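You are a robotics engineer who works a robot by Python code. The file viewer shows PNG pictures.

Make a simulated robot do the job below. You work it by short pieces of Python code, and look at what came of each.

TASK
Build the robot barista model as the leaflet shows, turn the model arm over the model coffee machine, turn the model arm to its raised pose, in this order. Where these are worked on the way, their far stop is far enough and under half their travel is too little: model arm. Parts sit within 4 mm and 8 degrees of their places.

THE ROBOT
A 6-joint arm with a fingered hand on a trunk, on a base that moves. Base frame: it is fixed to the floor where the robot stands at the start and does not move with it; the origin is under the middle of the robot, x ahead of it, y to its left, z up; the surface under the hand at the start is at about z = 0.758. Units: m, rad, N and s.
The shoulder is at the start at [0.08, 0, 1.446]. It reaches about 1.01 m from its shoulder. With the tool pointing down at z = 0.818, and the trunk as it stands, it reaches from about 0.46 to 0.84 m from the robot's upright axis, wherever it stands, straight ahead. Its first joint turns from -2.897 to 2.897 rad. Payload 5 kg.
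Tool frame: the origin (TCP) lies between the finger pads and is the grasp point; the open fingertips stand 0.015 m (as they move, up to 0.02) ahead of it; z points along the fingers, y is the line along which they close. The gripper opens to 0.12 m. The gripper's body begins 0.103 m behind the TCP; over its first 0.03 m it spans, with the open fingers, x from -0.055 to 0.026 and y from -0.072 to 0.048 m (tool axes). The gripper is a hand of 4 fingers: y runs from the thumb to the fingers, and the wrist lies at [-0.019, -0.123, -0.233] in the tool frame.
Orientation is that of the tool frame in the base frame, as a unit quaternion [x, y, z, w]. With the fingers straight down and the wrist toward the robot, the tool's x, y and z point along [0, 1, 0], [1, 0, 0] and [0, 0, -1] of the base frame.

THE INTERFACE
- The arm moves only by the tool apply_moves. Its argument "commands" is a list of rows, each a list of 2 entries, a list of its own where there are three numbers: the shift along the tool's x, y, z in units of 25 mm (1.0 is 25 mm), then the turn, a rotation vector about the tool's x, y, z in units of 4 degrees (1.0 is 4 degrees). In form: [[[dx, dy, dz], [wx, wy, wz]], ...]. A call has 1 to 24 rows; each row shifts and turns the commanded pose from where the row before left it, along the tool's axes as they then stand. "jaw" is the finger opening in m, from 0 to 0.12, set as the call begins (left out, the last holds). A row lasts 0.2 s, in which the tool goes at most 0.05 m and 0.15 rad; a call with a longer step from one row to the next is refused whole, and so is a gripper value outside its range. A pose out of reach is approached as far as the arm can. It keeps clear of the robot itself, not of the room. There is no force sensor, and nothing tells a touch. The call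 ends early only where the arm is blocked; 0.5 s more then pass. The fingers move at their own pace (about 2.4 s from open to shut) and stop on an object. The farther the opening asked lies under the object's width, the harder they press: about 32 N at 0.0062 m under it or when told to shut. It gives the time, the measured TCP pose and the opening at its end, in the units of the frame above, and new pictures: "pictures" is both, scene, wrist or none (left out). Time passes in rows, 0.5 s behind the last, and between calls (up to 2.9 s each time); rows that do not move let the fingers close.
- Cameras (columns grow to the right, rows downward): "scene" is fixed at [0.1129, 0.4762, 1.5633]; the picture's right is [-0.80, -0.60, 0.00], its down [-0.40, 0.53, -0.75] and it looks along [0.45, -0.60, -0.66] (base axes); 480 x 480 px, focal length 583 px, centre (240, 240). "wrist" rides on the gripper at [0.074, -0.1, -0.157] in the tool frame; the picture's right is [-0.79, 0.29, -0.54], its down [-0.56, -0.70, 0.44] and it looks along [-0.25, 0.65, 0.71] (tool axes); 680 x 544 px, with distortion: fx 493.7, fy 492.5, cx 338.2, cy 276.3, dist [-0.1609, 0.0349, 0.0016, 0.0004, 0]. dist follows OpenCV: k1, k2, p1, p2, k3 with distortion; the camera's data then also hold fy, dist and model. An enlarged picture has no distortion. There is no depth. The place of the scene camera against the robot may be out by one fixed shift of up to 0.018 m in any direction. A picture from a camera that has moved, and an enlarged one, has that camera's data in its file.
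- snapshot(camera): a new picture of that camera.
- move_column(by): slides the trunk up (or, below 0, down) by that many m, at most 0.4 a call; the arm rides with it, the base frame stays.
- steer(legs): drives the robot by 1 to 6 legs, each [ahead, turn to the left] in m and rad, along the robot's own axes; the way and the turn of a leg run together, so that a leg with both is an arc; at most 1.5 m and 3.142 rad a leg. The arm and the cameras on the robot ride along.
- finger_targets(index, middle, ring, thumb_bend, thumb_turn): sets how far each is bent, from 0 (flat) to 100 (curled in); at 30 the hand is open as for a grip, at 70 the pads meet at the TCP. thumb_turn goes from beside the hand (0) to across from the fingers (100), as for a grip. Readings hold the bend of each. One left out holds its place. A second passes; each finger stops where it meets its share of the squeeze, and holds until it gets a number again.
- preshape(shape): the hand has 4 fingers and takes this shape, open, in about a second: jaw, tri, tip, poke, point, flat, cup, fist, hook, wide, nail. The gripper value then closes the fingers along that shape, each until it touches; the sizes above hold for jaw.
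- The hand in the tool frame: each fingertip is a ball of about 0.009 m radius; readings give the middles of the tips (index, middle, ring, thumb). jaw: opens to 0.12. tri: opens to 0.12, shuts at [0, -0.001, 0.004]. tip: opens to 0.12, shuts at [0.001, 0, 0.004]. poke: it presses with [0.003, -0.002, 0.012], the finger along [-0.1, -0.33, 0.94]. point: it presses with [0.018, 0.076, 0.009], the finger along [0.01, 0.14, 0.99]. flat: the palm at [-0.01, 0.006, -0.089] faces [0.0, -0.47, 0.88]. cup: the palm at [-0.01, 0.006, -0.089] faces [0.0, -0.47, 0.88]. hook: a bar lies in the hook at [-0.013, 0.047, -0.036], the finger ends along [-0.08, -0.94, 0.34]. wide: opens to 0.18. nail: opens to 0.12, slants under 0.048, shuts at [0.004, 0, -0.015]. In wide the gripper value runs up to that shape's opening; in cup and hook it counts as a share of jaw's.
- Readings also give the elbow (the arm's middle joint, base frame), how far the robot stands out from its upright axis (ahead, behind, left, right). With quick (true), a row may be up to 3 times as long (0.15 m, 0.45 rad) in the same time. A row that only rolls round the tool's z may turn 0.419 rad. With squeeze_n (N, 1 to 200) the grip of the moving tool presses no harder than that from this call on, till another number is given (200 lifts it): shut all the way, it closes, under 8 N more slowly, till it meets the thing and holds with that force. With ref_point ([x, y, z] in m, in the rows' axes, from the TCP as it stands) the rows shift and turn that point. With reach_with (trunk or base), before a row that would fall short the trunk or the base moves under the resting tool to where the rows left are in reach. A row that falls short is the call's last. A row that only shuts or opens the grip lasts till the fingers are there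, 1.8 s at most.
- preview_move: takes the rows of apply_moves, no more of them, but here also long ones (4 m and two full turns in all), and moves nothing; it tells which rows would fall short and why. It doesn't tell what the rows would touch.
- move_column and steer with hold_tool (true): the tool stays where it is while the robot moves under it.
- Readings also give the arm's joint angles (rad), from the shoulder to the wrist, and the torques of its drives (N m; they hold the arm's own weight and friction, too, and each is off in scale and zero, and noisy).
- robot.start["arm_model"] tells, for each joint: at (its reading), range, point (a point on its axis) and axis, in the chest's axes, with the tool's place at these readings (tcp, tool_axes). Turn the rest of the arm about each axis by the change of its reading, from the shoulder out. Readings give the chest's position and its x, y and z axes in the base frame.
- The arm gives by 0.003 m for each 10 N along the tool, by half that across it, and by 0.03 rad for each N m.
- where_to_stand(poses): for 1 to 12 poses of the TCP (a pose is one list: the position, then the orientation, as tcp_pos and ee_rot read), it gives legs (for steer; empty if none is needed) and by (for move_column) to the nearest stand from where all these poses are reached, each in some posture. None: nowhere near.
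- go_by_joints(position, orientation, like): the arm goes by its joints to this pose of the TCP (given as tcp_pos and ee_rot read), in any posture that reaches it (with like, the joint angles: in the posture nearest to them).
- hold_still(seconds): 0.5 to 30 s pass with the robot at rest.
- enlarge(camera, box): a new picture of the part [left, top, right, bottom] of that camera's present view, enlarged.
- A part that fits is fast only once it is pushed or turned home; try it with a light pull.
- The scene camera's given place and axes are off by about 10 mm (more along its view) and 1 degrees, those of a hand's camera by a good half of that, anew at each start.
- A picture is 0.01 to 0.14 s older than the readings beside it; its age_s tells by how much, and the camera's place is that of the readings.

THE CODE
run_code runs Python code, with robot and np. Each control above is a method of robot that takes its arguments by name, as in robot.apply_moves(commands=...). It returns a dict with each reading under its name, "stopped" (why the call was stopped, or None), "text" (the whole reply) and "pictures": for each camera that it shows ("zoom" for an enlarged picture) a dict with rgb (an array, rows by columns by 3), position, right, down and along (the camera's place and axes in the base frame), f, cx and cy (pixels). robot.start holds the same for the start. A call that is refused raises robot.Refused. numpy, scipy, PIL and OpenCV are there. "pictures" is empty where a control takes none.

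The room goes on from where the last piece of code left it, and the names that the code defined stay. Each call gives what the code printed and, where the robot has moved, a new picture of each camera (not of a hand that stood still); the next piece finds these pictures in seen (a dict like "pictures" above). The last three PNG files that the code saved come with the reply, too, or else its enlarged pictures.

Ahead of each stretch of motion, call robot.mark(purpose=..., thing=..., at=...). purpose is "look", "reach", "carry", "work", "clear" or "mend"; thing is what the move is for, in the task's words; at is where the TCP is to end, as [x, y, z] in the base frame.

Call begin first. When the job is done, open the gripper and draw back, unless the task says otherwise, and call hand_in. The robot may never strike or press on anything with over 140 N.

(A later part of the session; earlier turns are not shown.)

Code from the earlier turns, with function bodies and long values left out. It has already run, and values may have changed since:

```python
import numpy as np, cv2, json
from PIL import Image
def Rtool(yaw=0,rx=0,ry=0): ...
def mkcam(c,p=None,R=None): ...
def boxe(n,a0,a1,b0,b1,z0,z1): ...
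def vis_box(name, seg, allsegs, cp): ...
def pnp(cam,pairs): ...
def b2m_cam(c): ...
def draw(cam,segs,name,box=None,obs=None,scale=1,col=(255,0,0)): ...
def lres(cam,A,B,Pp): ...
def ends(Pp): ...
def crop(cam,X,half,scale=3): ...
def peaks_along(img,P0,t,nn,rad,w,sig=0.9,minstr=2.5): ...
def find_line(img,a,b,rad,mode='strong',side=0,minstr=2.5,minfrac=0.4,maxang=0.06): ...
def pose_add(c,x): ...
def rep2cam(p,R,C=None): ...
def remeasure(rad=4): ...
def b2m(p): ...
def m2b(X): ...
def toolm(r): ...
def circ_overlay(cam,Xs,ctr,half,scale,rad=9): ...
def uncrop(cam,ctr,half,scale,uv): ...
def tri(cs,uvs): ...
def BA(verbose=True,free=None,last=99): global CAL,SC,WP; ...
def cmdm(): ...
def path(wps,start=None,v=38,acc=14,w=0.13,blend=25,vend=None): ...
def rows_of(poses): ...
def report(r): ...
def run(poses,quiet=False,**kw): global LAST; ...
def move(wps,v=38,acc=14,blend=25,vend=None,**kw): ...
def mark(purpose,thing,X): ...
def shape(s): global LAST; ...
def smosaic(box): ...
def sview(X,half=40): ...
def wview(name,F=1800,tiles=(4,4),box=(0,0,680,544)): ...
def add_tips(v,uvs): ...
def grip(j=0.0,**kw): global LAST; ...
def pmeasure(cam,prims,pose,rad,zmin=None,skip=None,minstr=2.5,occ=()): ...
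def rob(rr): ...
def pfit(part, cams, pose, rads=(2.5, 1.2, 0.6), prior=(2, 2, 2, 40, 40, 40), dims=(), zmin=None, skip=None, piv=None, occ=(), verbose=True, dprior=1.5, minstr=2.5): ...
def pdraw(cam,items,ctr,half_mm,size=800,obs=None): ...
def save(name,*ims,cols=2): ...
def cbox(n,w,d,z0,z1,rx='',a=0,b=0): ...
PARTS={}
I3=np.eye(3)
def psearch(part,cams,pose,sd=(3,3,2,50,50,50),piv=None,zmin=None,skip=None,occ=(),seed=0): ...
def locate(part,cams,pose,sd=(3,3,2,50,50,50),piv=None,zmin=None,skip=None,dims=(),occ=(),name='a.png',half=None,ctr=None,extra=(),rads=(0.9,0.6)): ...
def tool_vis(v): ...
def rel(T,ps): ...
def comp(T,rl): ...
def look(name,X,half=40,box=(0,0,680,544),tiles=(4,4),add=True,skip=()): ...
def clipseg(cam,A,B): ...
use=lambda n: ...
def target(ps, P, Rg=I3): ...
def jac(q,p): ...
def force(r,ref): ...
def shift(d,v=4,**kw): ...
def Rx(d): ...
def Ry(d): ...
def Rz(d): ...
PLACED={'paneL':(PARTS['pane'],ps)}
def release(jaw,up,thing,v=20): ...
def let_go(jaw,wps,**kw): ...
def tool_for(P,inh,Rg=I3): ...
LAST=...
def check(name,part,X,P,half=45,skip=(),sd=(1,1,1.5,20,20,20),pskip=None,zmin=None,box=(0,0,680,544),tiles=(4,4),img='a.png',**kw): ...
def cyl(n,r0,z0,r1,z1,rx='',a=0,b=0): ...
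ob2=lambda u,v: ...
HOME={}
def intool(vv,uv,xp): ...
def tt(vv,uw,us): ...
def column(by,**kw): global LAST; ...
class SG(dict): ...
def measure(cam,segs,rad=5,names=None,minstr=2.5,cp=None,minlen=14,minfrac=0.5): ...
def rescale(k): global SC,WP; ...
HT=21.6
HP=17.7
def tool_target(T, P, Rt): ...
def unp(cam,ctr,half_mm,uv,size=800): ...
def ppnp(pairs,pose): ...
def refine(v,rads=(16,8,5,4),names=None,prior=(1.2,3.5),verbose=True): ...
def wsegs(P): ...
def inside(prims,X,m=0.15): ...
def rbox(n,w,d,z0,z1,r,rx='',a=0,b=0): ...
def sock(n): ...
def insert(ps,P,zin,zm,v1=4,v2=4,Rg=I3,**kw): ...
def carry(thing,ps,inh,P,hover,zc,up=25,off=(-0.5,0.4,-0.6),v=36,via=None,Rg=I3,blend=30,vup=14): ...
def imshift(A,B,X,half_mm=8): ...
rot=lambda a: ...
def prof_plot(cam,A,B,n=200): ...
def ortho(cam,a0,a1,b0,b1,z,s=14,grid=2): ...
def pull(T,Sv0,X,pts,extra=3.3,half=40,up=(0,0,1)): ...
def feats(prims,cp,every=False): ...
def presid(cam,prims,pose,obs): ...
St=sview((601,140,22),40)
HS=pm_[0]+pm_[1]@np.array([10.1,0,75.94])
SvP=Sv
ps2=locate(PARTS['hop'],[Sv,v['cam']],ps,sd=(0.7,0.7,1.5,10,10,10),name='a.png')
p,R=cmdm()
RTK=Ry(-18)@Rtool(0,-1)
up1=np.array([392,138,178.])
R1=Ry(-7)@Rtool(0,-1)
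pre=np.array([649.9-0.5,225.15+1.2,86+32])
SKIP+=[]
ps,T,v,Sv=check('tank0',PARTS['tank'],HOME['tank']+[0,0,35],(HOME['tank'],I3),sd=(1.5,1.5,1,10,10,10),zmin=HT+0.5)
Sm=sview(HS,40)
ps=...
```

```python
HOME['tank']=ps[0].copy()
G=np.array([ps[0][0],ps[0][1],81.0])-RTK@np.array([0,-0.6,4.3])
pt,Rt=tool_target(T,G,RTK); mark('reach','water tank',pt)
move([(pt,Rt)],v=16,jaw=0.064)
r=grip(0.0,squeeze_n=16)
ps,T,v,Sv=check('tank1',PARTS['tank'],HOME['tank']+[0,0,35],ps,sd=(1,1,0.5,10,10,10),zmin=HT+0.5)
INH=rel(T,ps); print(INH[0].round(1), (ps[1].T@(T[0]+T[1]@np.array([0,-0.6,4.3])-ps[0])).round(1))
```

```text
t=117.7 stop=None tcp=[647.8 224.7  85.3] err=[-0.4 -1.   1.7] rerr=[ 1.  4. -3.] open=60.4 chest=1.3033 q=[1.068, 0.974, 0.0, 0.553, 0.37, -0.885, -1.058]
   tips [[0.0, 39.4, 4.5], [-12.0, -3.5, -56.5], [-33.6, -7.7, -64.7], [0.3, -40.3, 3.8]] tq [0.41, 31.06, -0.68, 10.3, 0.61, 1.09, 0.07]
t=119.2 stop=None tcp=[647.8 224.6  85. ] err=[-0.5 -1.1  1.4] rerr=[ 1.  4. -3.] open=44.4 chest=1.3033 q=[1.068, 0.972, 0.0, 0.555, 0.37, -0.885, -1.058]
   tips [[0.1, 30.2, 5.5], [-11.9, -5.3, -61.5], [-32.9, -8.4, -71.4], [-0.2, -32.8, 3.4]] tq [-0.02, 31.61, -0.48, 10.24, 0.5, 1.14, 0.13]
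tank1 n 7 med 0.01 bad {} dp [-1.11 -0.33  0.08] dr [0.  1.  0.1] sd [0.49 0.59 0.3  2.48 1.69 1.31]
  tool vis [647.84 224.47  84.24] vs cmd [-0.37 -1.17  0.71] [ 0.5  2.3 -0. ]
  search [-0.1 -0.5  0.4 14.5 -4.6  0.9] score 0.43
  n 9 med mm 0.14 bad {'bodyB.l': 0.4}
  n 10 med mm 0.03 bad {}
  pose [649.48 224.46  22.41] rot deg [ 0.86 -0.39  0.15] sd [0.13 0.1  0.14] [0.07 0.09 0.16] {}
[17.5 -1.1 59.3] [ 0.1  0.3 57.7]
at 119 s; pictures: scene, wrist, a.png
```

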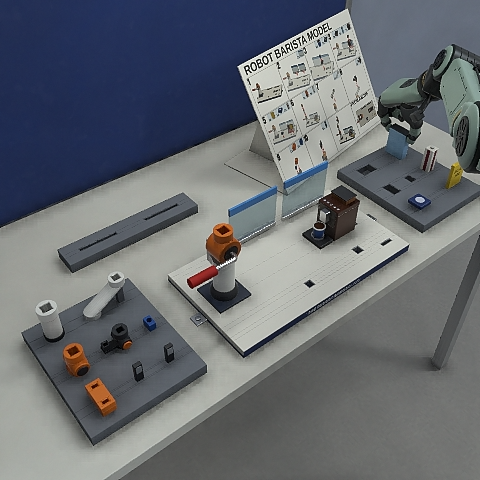

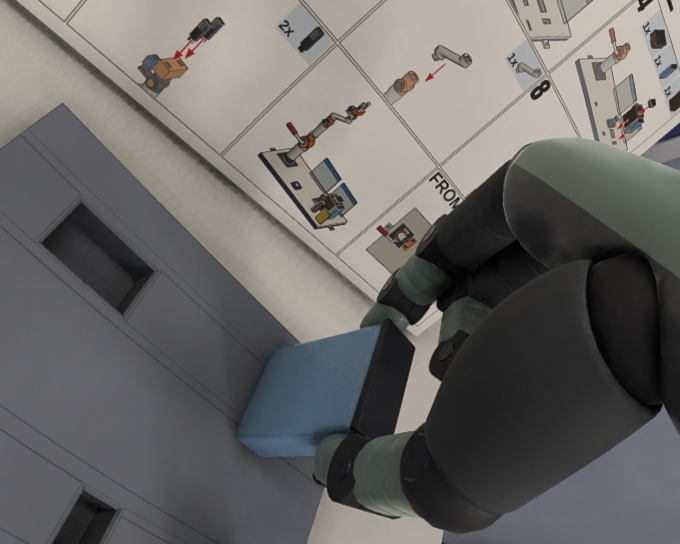

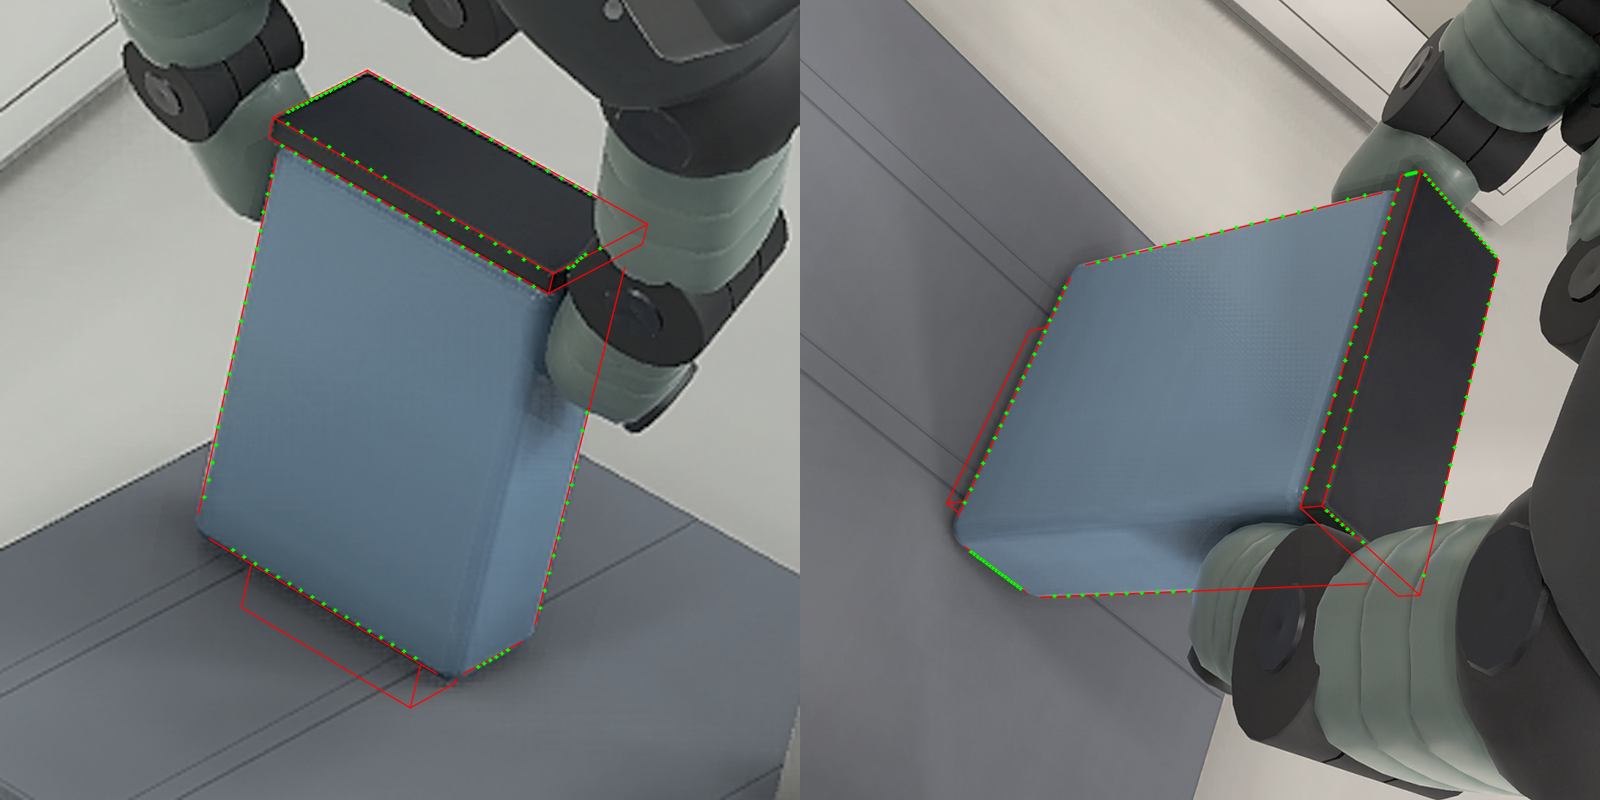

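```python
PT=np.array([*sock('tank')[:2],HP]); print(PT,PLACED['paneR'][0],PLACED['mach'][0])
SKIP+=['s_tank']
r=carry('water tank',ps,INH,PT+[4,0,0],17,zc=118,up=22,vup=12)
ref=LAST
v,Sv,T=look('tank2',PT+[0,0,50],45,add=False)
occ=[(PARTS[k]['f'](PARTS[k]['d']),PLACED[k]) for k in ('mach','hop')]
ps=locate(PARTS['tank'],[Sv,v['cam']],comp(T,INH),sd=(1,1,1,20,30,20),piv=(0,0,58),occ=occ)
print(rel(T,ps)[0],INH[0])
St=sview(HOME['tank'],30); Image.fromarray(ortho(St,630,670,195,255,HT,14)).save('b.png')
```

```text
[386.8165 125.191   17.7   ] {'d': {'L': np.float64(119.65859942487572), 't': np.float64(4.5963144180198485), 'z1': np.float64(99.70103694013063), 'z0': np.float64(83.93236325518636), 'rt': np.float64(8.570532785211428), 'rh': 9, 'pw': 80, 'pt': 5, 'ph': 10}, 'f': <function <lambda> at 0x7f47e17e2ac0>, 'c': (-5, 0, 45), 'h': 78} {'d': {'w': np.float64(61.81663228791044), 'd': np.float64(53.73148278621562), 'h': np.float64(75.94485372298838), 'h0': 66, 'sa': 10.1, 'sw': 18.75, 'sd': 24.75, 'pw': 40, 'pd': 24, 'ph': 8, 'tw': np.float64(61.301475190472715), 'td': np.float64(54.04382973608784), 'r': np.float64(2.764798647414197), 'pa': -3.9}, 'h': 62, 'c': (0, 0, 32), 'f': <function <lambda> at 0x7f47e17e1120>}
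t=122.3 stop=None tcp=[388.7 125.4  97.2] err=[-0.4 -1.2  1.2] rerr=[ 2.  4. -1.] open=44.0 chest=1.3033 q=[0.831, 0.271, 0.0, 1.852, 0.131, -1.428, -0.649]
   tips [[0.1, 30.2, 5.5], [-13.1, -2.4, -68.4], [-32.9, -4.8, -78.4], [-0.2, -32.8, 3.4]] tq [0.51, 19.09, -0.01, 9.48, 0.31, 1.37, 0.03]
tank2 n 23 med 0.38 bad {'trT.l#2': -3.1} dp [-0.04  0.97 -0.93] dr [ 1.3 -1.4 -1. ] sd [0.07 0.14 0.09 0.58 0.17 0.46]
  tool vis [389.11 125.49  96.13] vs cmd [ 0.01 -1.04  0.21] [0.5 1.1 0.8]
Traceback (most recent call last):
  File "code93", line 7, in <module>
    ps=locate(PARTS['tank'],[Sv,v['cam']],comp(T,INH),sd=(1,1,1,20,30,20),piv=(0,0,58),occ=occ)
  File "code21", line 41, in locate
    ps=psearch(part,cams,pose,sd,piv,zmin,skip,occ)
  File "code21", line 9, in psearch
    for oprims,(op,oR) in occ: vis&=~inside(oprims,(p0+ray@R0.T-op)@oR).any(1)
                                                    ~~~~~~~~~~~^~~
TypeError: unsupported operand type(s) for -: 'float' and 'dict'
at 122 s; pictures: scene, wrist, 1083_zoom.png, 1084_zoom.png, 1085_zoom.png
```

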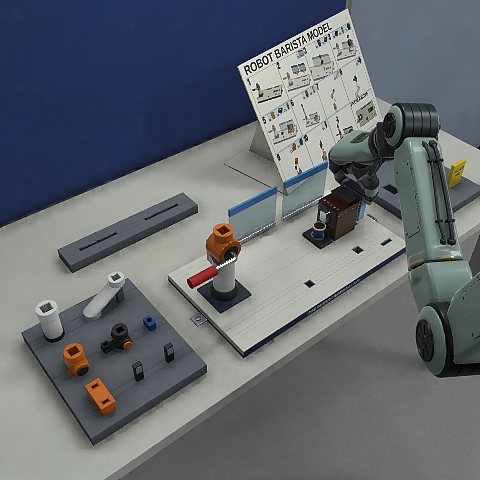

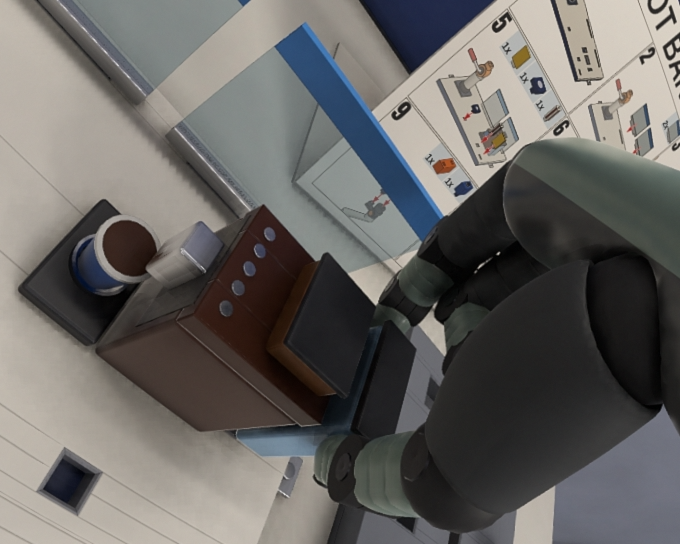

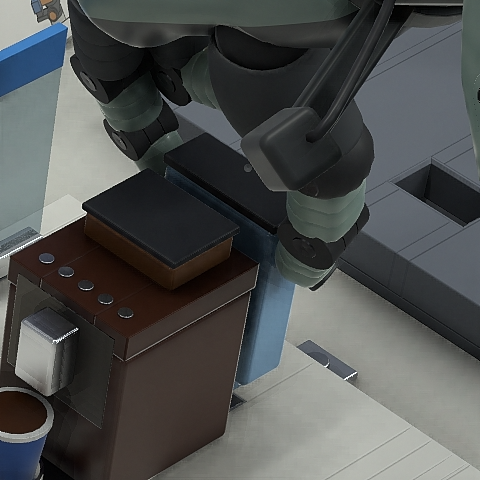

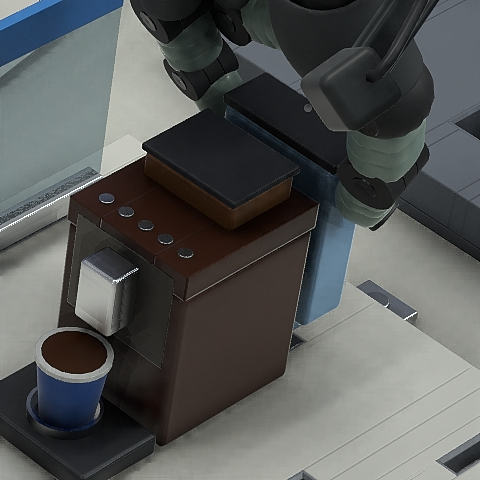

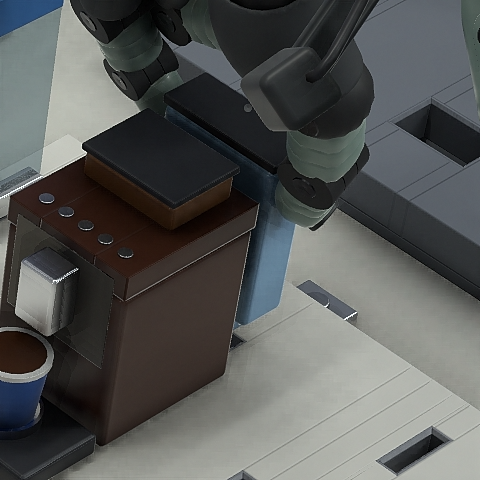

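```python
PLACED['hop']=(PARTS['hop'],ps2)
def occs(*ks): return [(PLACED[k][0]['f'](PLACED[k][0]['d']),PLACED[k][1]) for k in ks]
print(PLACED['mach'][1][0],PLACED['paneR'][1][0],PLACED['paneL'][1][0])
ps=locate(PARTS['tank'],[Sv,v['cam']],comp(T,INH),sd=(1,1,1,20,30,20),piv=(0,0,58),occ=occs('mach','hop'))
print(rel(T,ps)[0],INH[0])
St=sview(HOME['tank'],30); Image.fromarray(ortho(St,630,670,195,255,HT,14)).save('b.png')
```

```text
[344.0779 125.2543  18.7383] [334.9502 213.4301  18.311 ] [195.0326 213.4651  18.1587]
  search [  0.5   0.3   0.   -3.4   3.5 -14.8] score 0.4
  n 7 med mm 0.08 bad {}
  n 7 med mm 0.05 bad {}
  pose [390.42 124.87  34.34] rot deg [ 0.43  0.39 -0.32] sd [0.28 0.31 0.25] [0.27 0.16 0.35] {}
[17.3454 -0.8269 59.3158] [17.5087 -1.1167 59.304 ]
at 122 s; pictures: a.png, b.png
```

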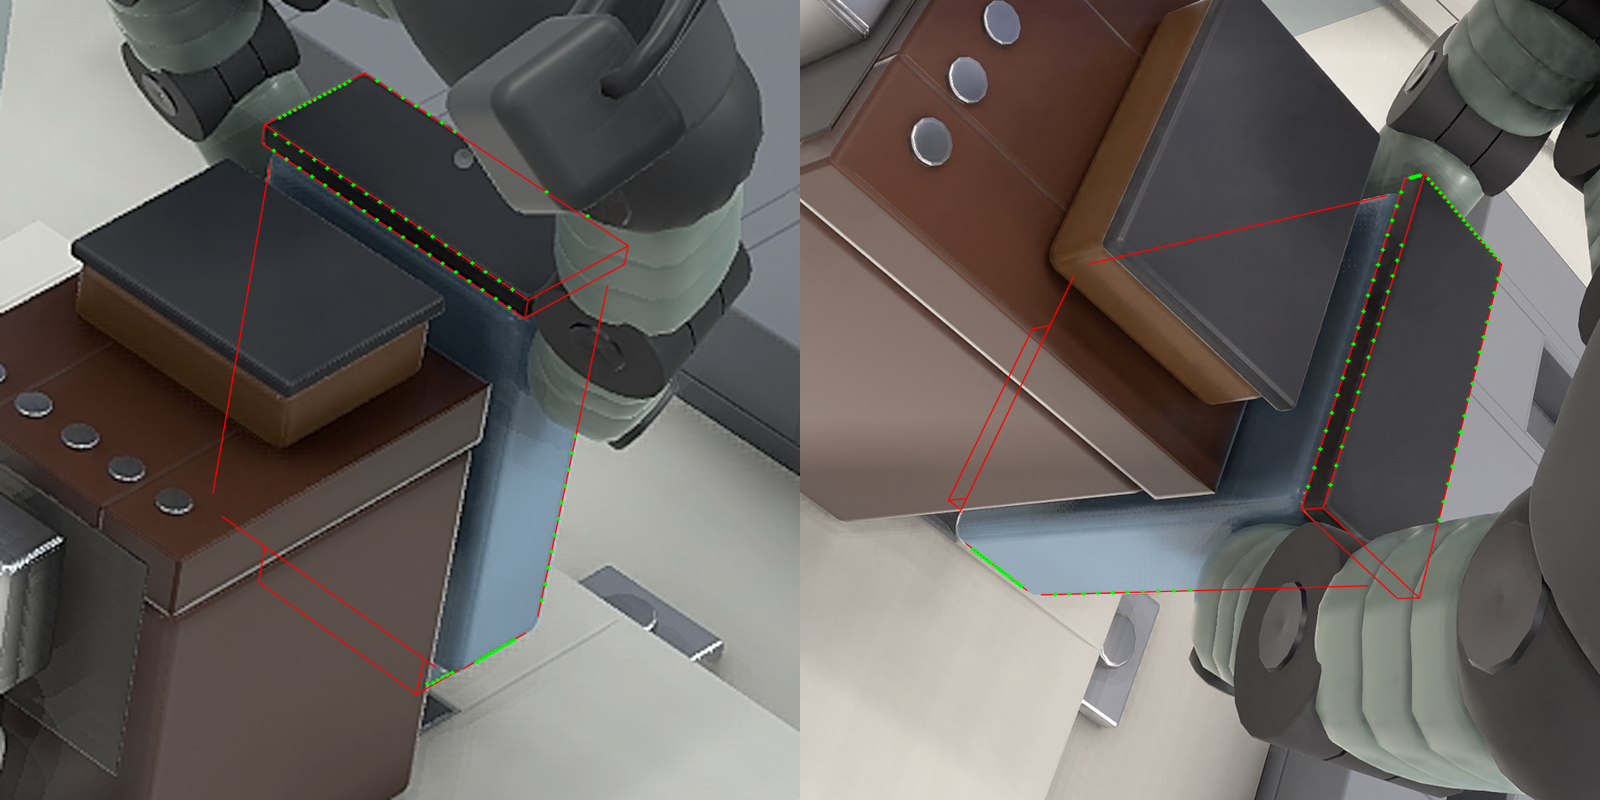

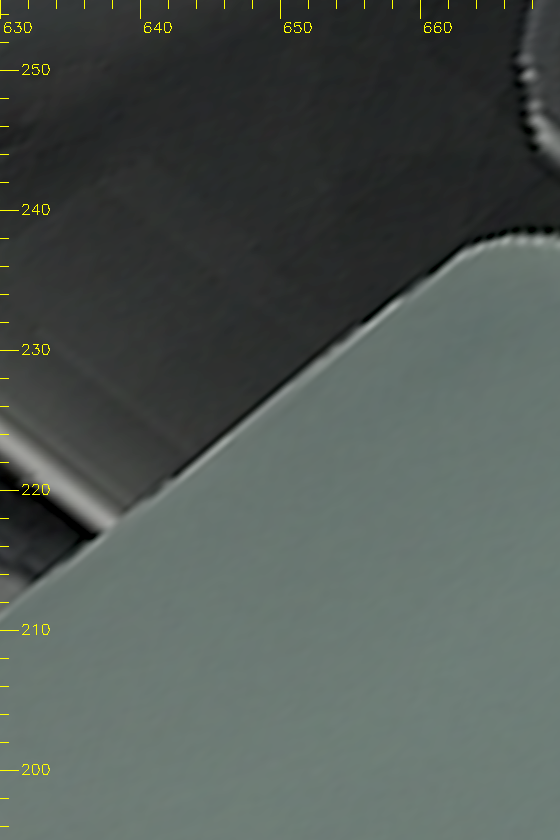

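```python
mark('work','water tank',target(ps,PT)[0])
r=insert(ps,PT,-9,12.5,squeeze_n=26); print(force(r,ref).round(1))
v,Sv,T=look('tank3',PT+[0,0,45],45,add=False)
ps=locate(PARTS['tank'],[Sv,v['cam']],(PT,I3),sd=(1,1,1.5,20,20,20),occ=occs('mach','hop'),zmin=HP+0.5)
```

```text
t=123.9 stop=None tcp=[386.2 126.9  78.9] err=[ 1.1 -0.4  8.6] rerr=[ 4. -4.  2.] open=41.8 chest=1.3015 q=[0.815, 0.251, 0.0, 1.82, 0.115, -1.372, -0.656]
   tips [[0.2, 29.6, 4.0], [-13.1, -2.4, -68.4], [-32.9, -4.8, -78.4], [-1.0, -33.3, 3.4]] tq [-0.73, 12.78, -0.48, 3.92, 0.13, 0.5, 0.05]
[-1.7 -3.6 13.5]
tank3 n 21 med 0.44 bad {'trT.l#0': -1.8, 'trT.l#2': -2.5} dp [-1.06 -0.07 -1.27] dr [ 0.3 -1.3  1.5] sd [0.09 0.16 0.11 0.72 0.17 0.73]
  tool vis [384.8  126.96  78.77] vs cmd [-0.27 -0.35  8.51] [ 4.9 -6.3  3. ]
  search [ -0.2   0.2  -0.1 -10.    8.1  11.8] score 0.29
  n 4 med mm 0.1 bad {}
  n 4 med mm 0.03 bad {}
  pose [386.25 125.22  17.82] rot deg [-0.62  0.66  0.82] sd [0.39 0.14 0.27] [0.35 0.31 0.49] {}
at 124 s; pictures: scene, wrist, a.png
```

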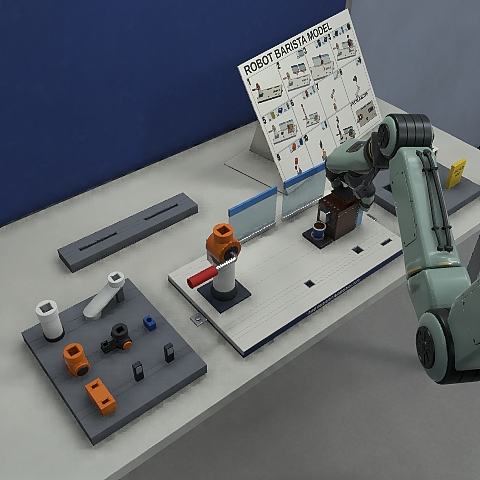

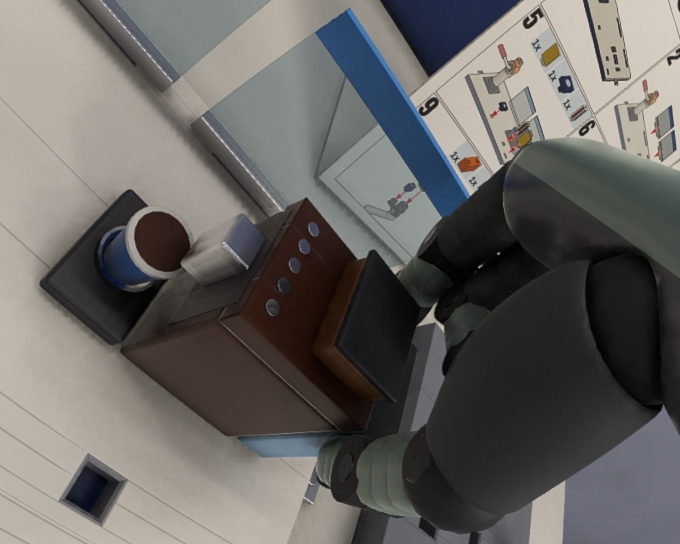

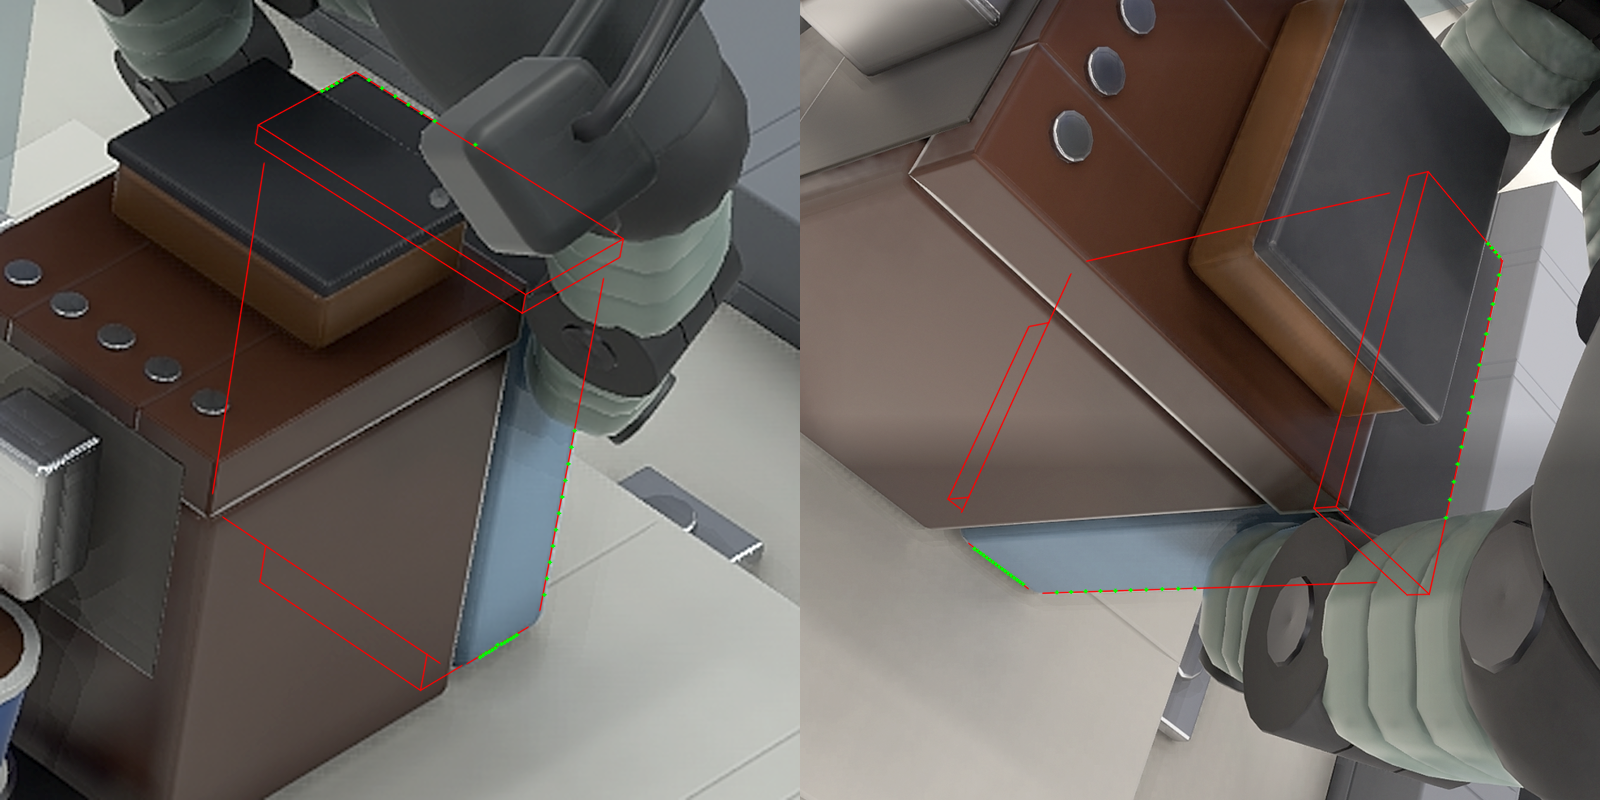

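```python
SvP=Sv
S2=pull(T,SvP,PT+[0,0,45],[(396,101,20),(396,101,40),(377,100,20)],extra=3.3,half=45)
v,Sv,T2=look('tank4',PT+[0,0,45],45,add=False)
ps2=locate(PARTS['tank'],[Sv,v['cam']],ps,sd=(0.7,0.7,2,10,10,10),occ=occs('mach','hop'),zmin=HP+0.5)
```

```text
t=124.8 stop=None tcp=[385.  126.6  80.9] err=[-0.  -0.7 -1.2] rerr=[-1.  2.  2.] open=41.2 chest=1.3012 q=[0.819, 0.255, 0.0, 1.827, 0.119, -1.389, -0.658]
   tips [[-0.6, 28.8, 5.1], [-13.1, -2.4, -68.4], [-32.9, -4.8, -78.4], [-1.0, -33.3, 3.4]] tq [0.74, 20.69, -0.11, 11.51, 0.41, 2.15, -0.01]
  force [-0.5 -1.1 -3.7]
  image shift mm [([0.02, 0.05], 0.993), ([0.04, 0.0], 0.969), ([-0.0, 0.01], 1.0)]
tank4 n 21 med 0.55 bad {'plateT.b#4': -1.5, 'trB.l#0': -2.5} dp [-0.84 -0.14 -0.92] dr [ 2.3 -0.8  3.9] sd [0.09 0.17 0.11 0.76 0.18 0.71]
  tool vis [384.7  127.    79.67] vs cmd [-0.37 -0.31 -2.4 ] [-1.5 -2.   6.9]
  search [ 0.3  0.3 -0.5  1.8  1.8 -0.3] score 0.27
  n 4 med mm 0.31 bad {}
  n 4 med mm 0.05 bad {}
  pose [386.25 125.42  17.77] rot deg [-0.55  0.63  0.88] sd [0.36 0.14 0.25] [0.3  0.26 0.38] {}
at 125 s; pictures: scene, wrist, a.png
```

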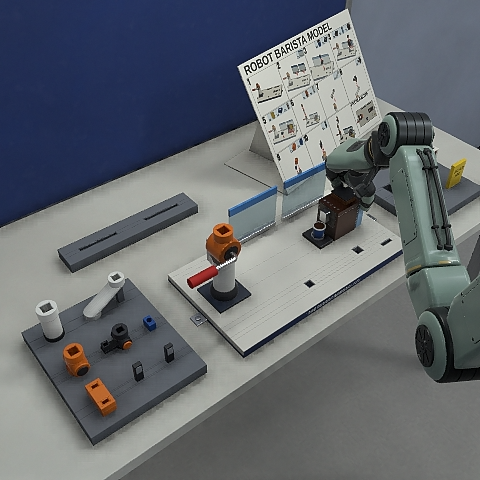

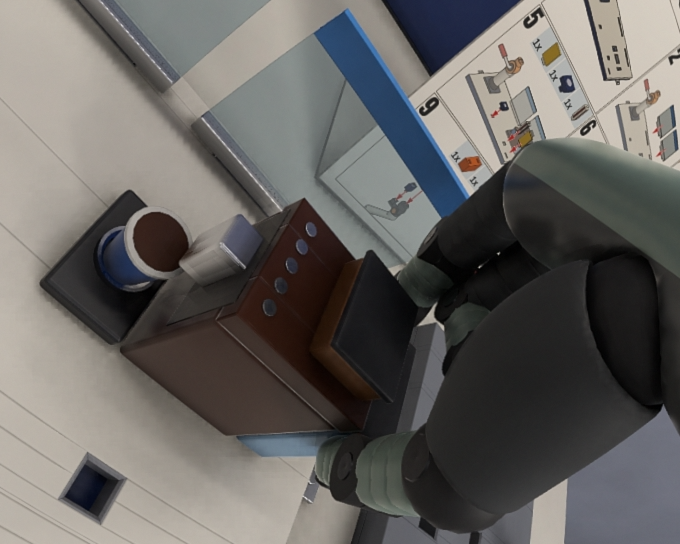

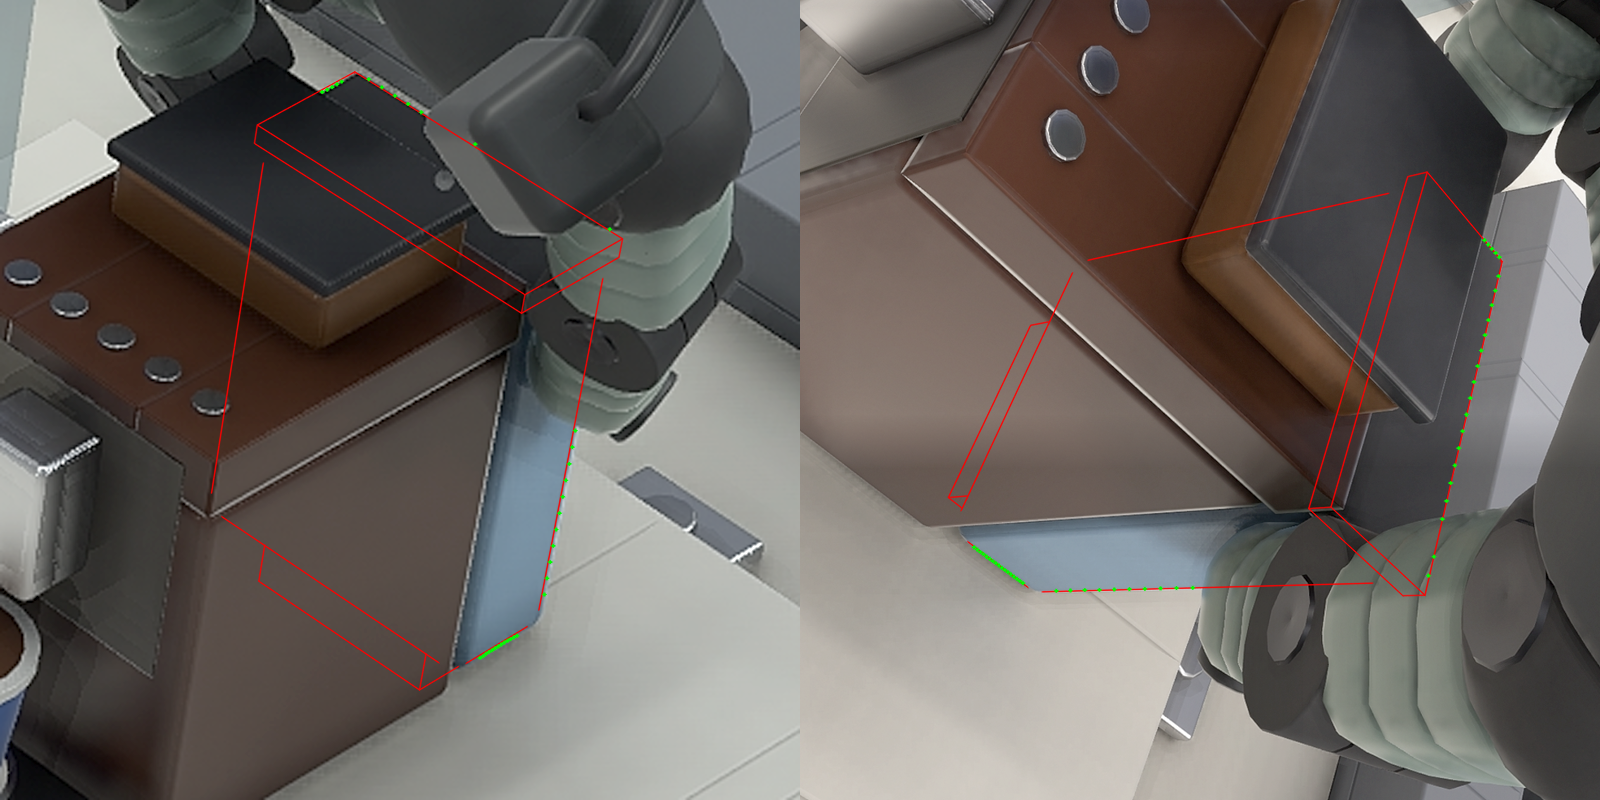

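```python
PLACED['tank']=(PARTS['tank'],(PT.copy(),I3))
def leave(jaw,wps,down=2,n=2,**kw):
    p,R=cmdm(); p=p-[0,0,down]
    return run([(p,R)]*n+path(wps,start=(p,R),**kw),jaw=jaw)
p,R=cmdm()
RMK=Ry(-10)@Rtool(0,-1)
pre=HOME['milk']+[-1.2,1.2,54.3+30]
mark('clear','water tank',p+[10,0,45])
leave(0.064,[(p+[1,0,22],R,18),(p+[22,0,48],R,30)],blend=14,vend=30) if False else None
mark('reach','milk carton',pre-[0,0,30])
leave(0.062,[(p+[0,0,20],R,16),(p+[25,0,50],R),((pre[0]-30,pre[1],132),RMK),(pre,RMK,18)],blend=22)
ps,T,v,Sv=check('milk0',PARTS['milk'],HOME['milk']+[0,0,35],(HOME['milk'],I3),sd=(1.5,1.5,0.5,5,5,10),zmin=HT+0.5)
St=sview(HOME['tank'],30); Image.fromarray(ortho(St,630,670,195,255,HT,14)).save('b.png')
```

```text
t=128.4 stop=None tcp=[661.1 141.9 107.8] err=[-0.3  0.4  1.7] rerr=[0. 1. 4.] open=62.2 chest=1.3008 q=[1.203, 0.871, 0.0, 0.846, 0.468, -1.213, -1.065]
   tips [[-0.3, 40.1, 4.6], [-12.8, -3.7, -56.6], [-33.3, -9.1, -66.0], [0.6, -41.3, 2.6]] tq [-0.37, 29.14, 0.07, 9.45, 0.8, 0.95, 0.12]
milk0 n 11 med 0.04 bad {} dp [-0.96 -0.86 -0.82] dr [-0.7 -0.  -0.8] sd [0.31 0.38 0.16 1.13 0.91 0.63]
  tool vis [660.16 141.02 108.15] vs cmd [-1.2  -0.43  2.06] [-1.1 -0.4  4.3]
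  search [-0.9 -0.1  0.4  0.5 -1.6 15.6] score 0.41
  n 9 med mm 0.09 bad {}
  n 12 med mm 0.15 bad {'bodyT.b': -0.4, 'capT.2': -0.5}
  pose [661.57 140.03  22.22] rot deg [ 0.09 -0.15  1.23] sd [0.14 0.12 0.18] [0.1  0.11 0.25] {}
at 128 s; pictures: scene, wrist, a.png, b.png
```

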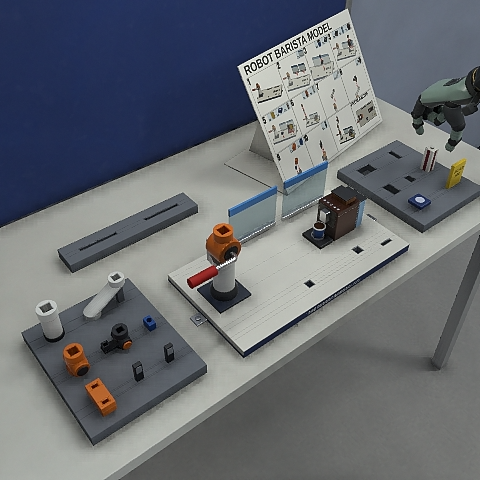

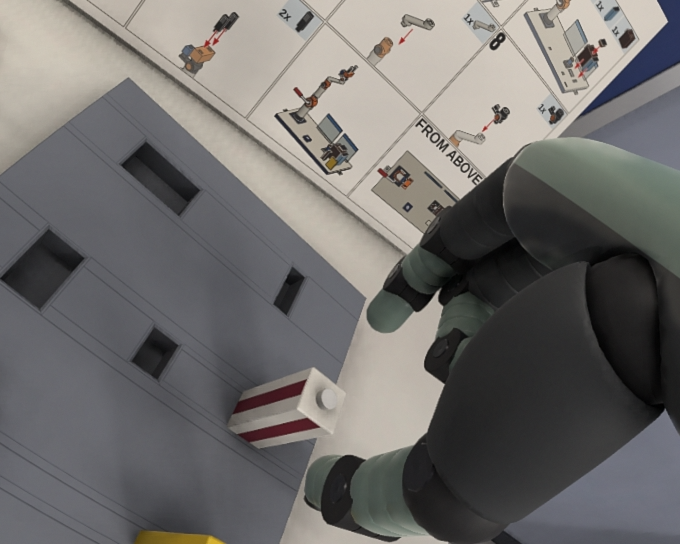

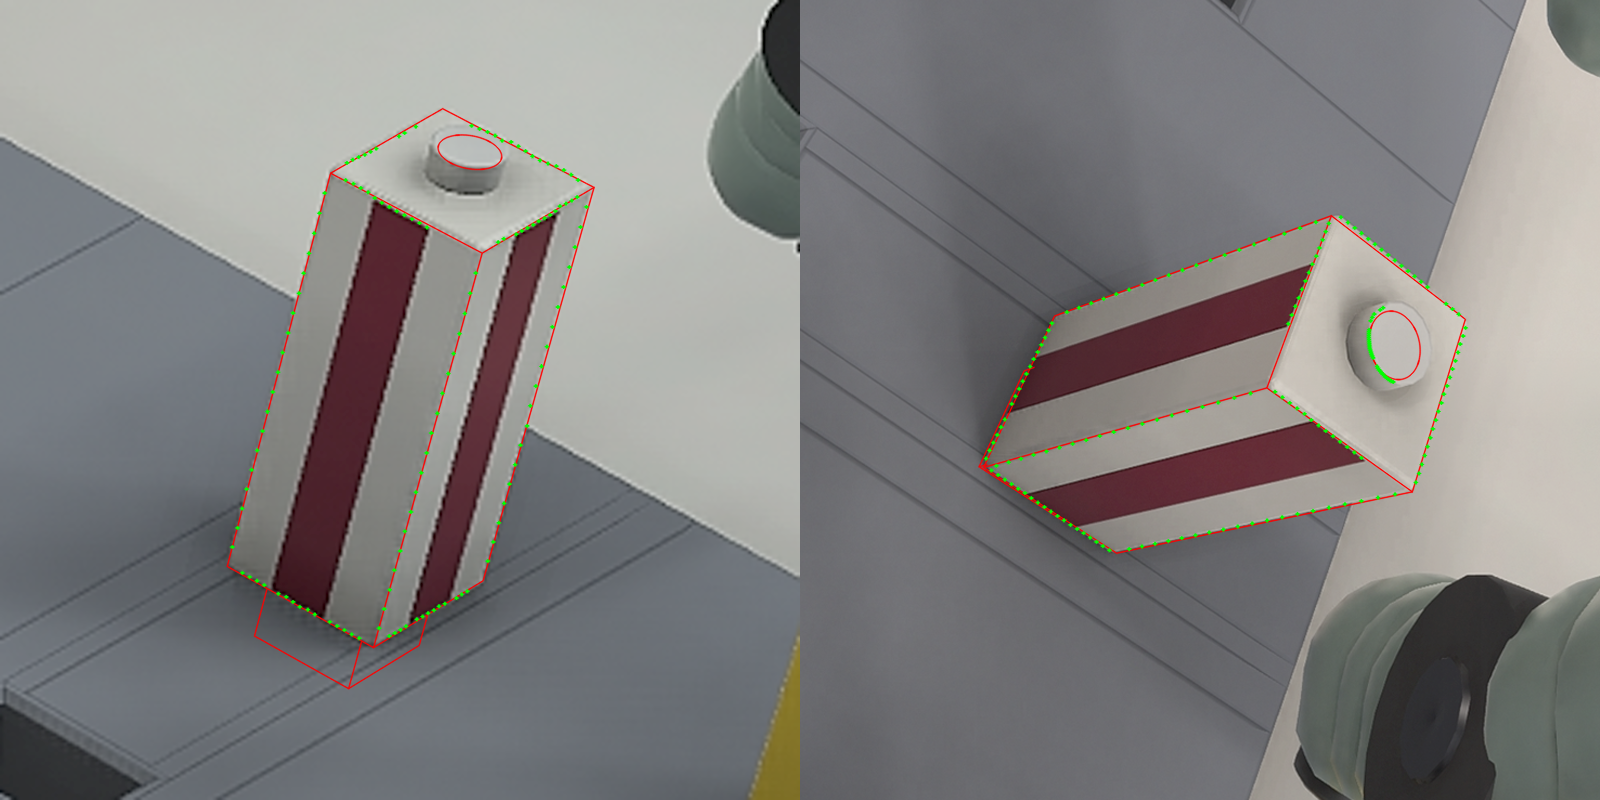

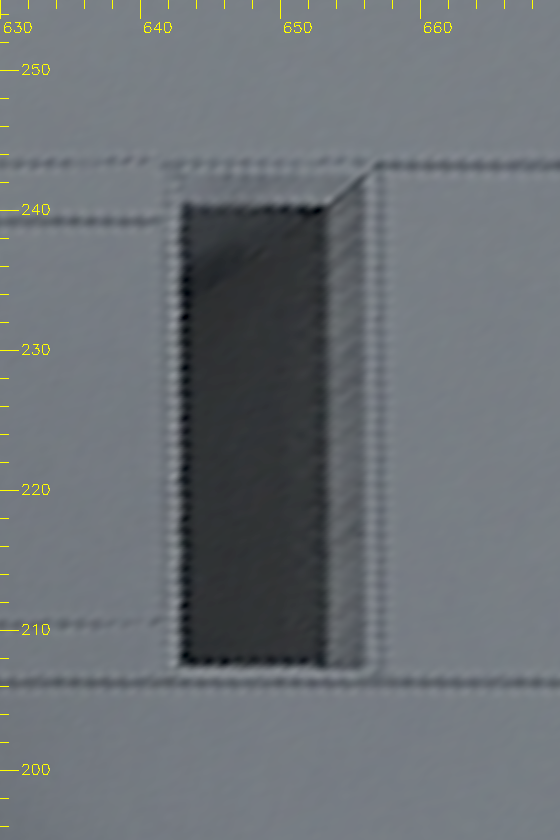

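```python
HOME['milk']=np.array([661.6,140.0,21.8])
def grasp(thing,G,R,T,jaw,sq,v=16,c=(0,-0.6,4.3),off=(0,0,0),via=()):
    pt,Rt=tool_target(T,np.array(G,float)-R@np.array(c),R); pt=pt+np.array(off); mark('reach',thing,pt)
    move(list(via)+[(pt,Rt)],v=v,jaw=jaw); return grip(0.0,squeeze_n=sq)
r=grasp('milk carton',[661.6,140.0,71.0],RMK,T,0.036,16,off=(0,0.7,0.6))
ps,T,v,Sv=check('milk1',PARTS['milk'],HOME['milk']+[0,10,65],ps,half=55,sd=(1,1,0.5,15,15,20),zmin=HT+0.5)
INH=rel(T,ps); print(INH[0].round(1), (ps[1].T@(T[0]+T[1]@np.array([0,-0.6,4.3])-ps[0])).round(1))
def toolplane(cam,T,x,y0=-80,y1=90,z0=-110,z1=25,s=6):
    yy,zz=np.meshgrid(np.arange(y1,y0,-1/s),np.arange(z0,z1,1/s)); X=T[0]+np.stack([np.full_like(yy,x),yy,zz],-1)@T[1].T
    uv=cam.proj(X).astype(np.float32)-.5; im=cv2.remap(cam.img,uv[...,0],uv[...,1],cv2.INTER_CUBIC); im=(255*(im/255.)**0.6).astype(np.uint8)
    for y in range(y0,y1,10): xx=int((y1-y)*s); cv2.line(im,(xx,0),(xx,im.shape[0]),(255,255,0),1); cv2.putText(im,str(y),(xx+2,14),0,0.45,(255,255,0),1)
    for z in range(z0,z1,10): xx=int((z-z0)*s); cv2.line(im,(0,xx),(im.shape[1],xx),(255,255,0),1); cv2.putText(im,str(z),(2,xx-2),0,0.45,(255,255,0),1)
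    return im
Image.fromarray(toolplane(Sv,T,2)).save('b.png')
```

```text
t=129.5 stop=None tcp=[661.2 141.4  74.4] err=[-0.8 -0.3  0.6] rerr=[ 1. -0. -0.] open=40.4 chest=1.3008 q=[1.203, 0.869, 0.0, 0.75, 0.483, -1.122, -1.107]
   tips [[1.2, 28.1, 4.6], [-11.4, -5.6, -54.9], [-33.9, -8.1, -64.9], [0.1, -30.6, 4.2]] tq [0.06, 29.67, -0.86, 10.36, 0.74, 0.86, 0.03]
t=131.2 stop=None tcp=[661.1 141.5  74.5] err=[-1.  -0.1  0.7] rerr=[ 1. -0. -0.] open=16.2 chest=1.3008 q=[1.203, 0.867, 0.0, 0.752, 0.483, -1.122, -1.105]
   tips [[2.1, 15.9, 5.8], [-11.3, -5.5, -63.0], [-33.1, -8.0, -71.9], [0.2, -18.9, 2.5]] tq [0.55, 29.98, -0.47, 10.46, 0.71, 0.84, -0.02]
milk1 n 10 med 0.07 bad {} dp [-0.64  0.81 -1.43] dr [0.1 2.  1.5] sd [0.15 0.49 0.15 1.36 0.47 0.49]
  tool vis [660.87 140.75  74.6 ] vs cmd [-1.18 -0.9   0.81] [-2.2 -2.3  1. ]
  search [-0.  -0.3  0.3 10.4 -0.5 20.3] score 0.36
  n 9 med mm 0.12 bad {}
  n 10 med mm 0.12 bad {}
  pose [661.53 139.68  22.78] rot deg [ 0.8  -0.45  2.56] sd [0.16 0.13 0.2 ] [0.14 0.12 0.26] {}
[ 8.4 -1.9 51.1] [ 0.5  1.2 47.6]
at 131 s; pictures: scene, wrist, a.png, b.png
```

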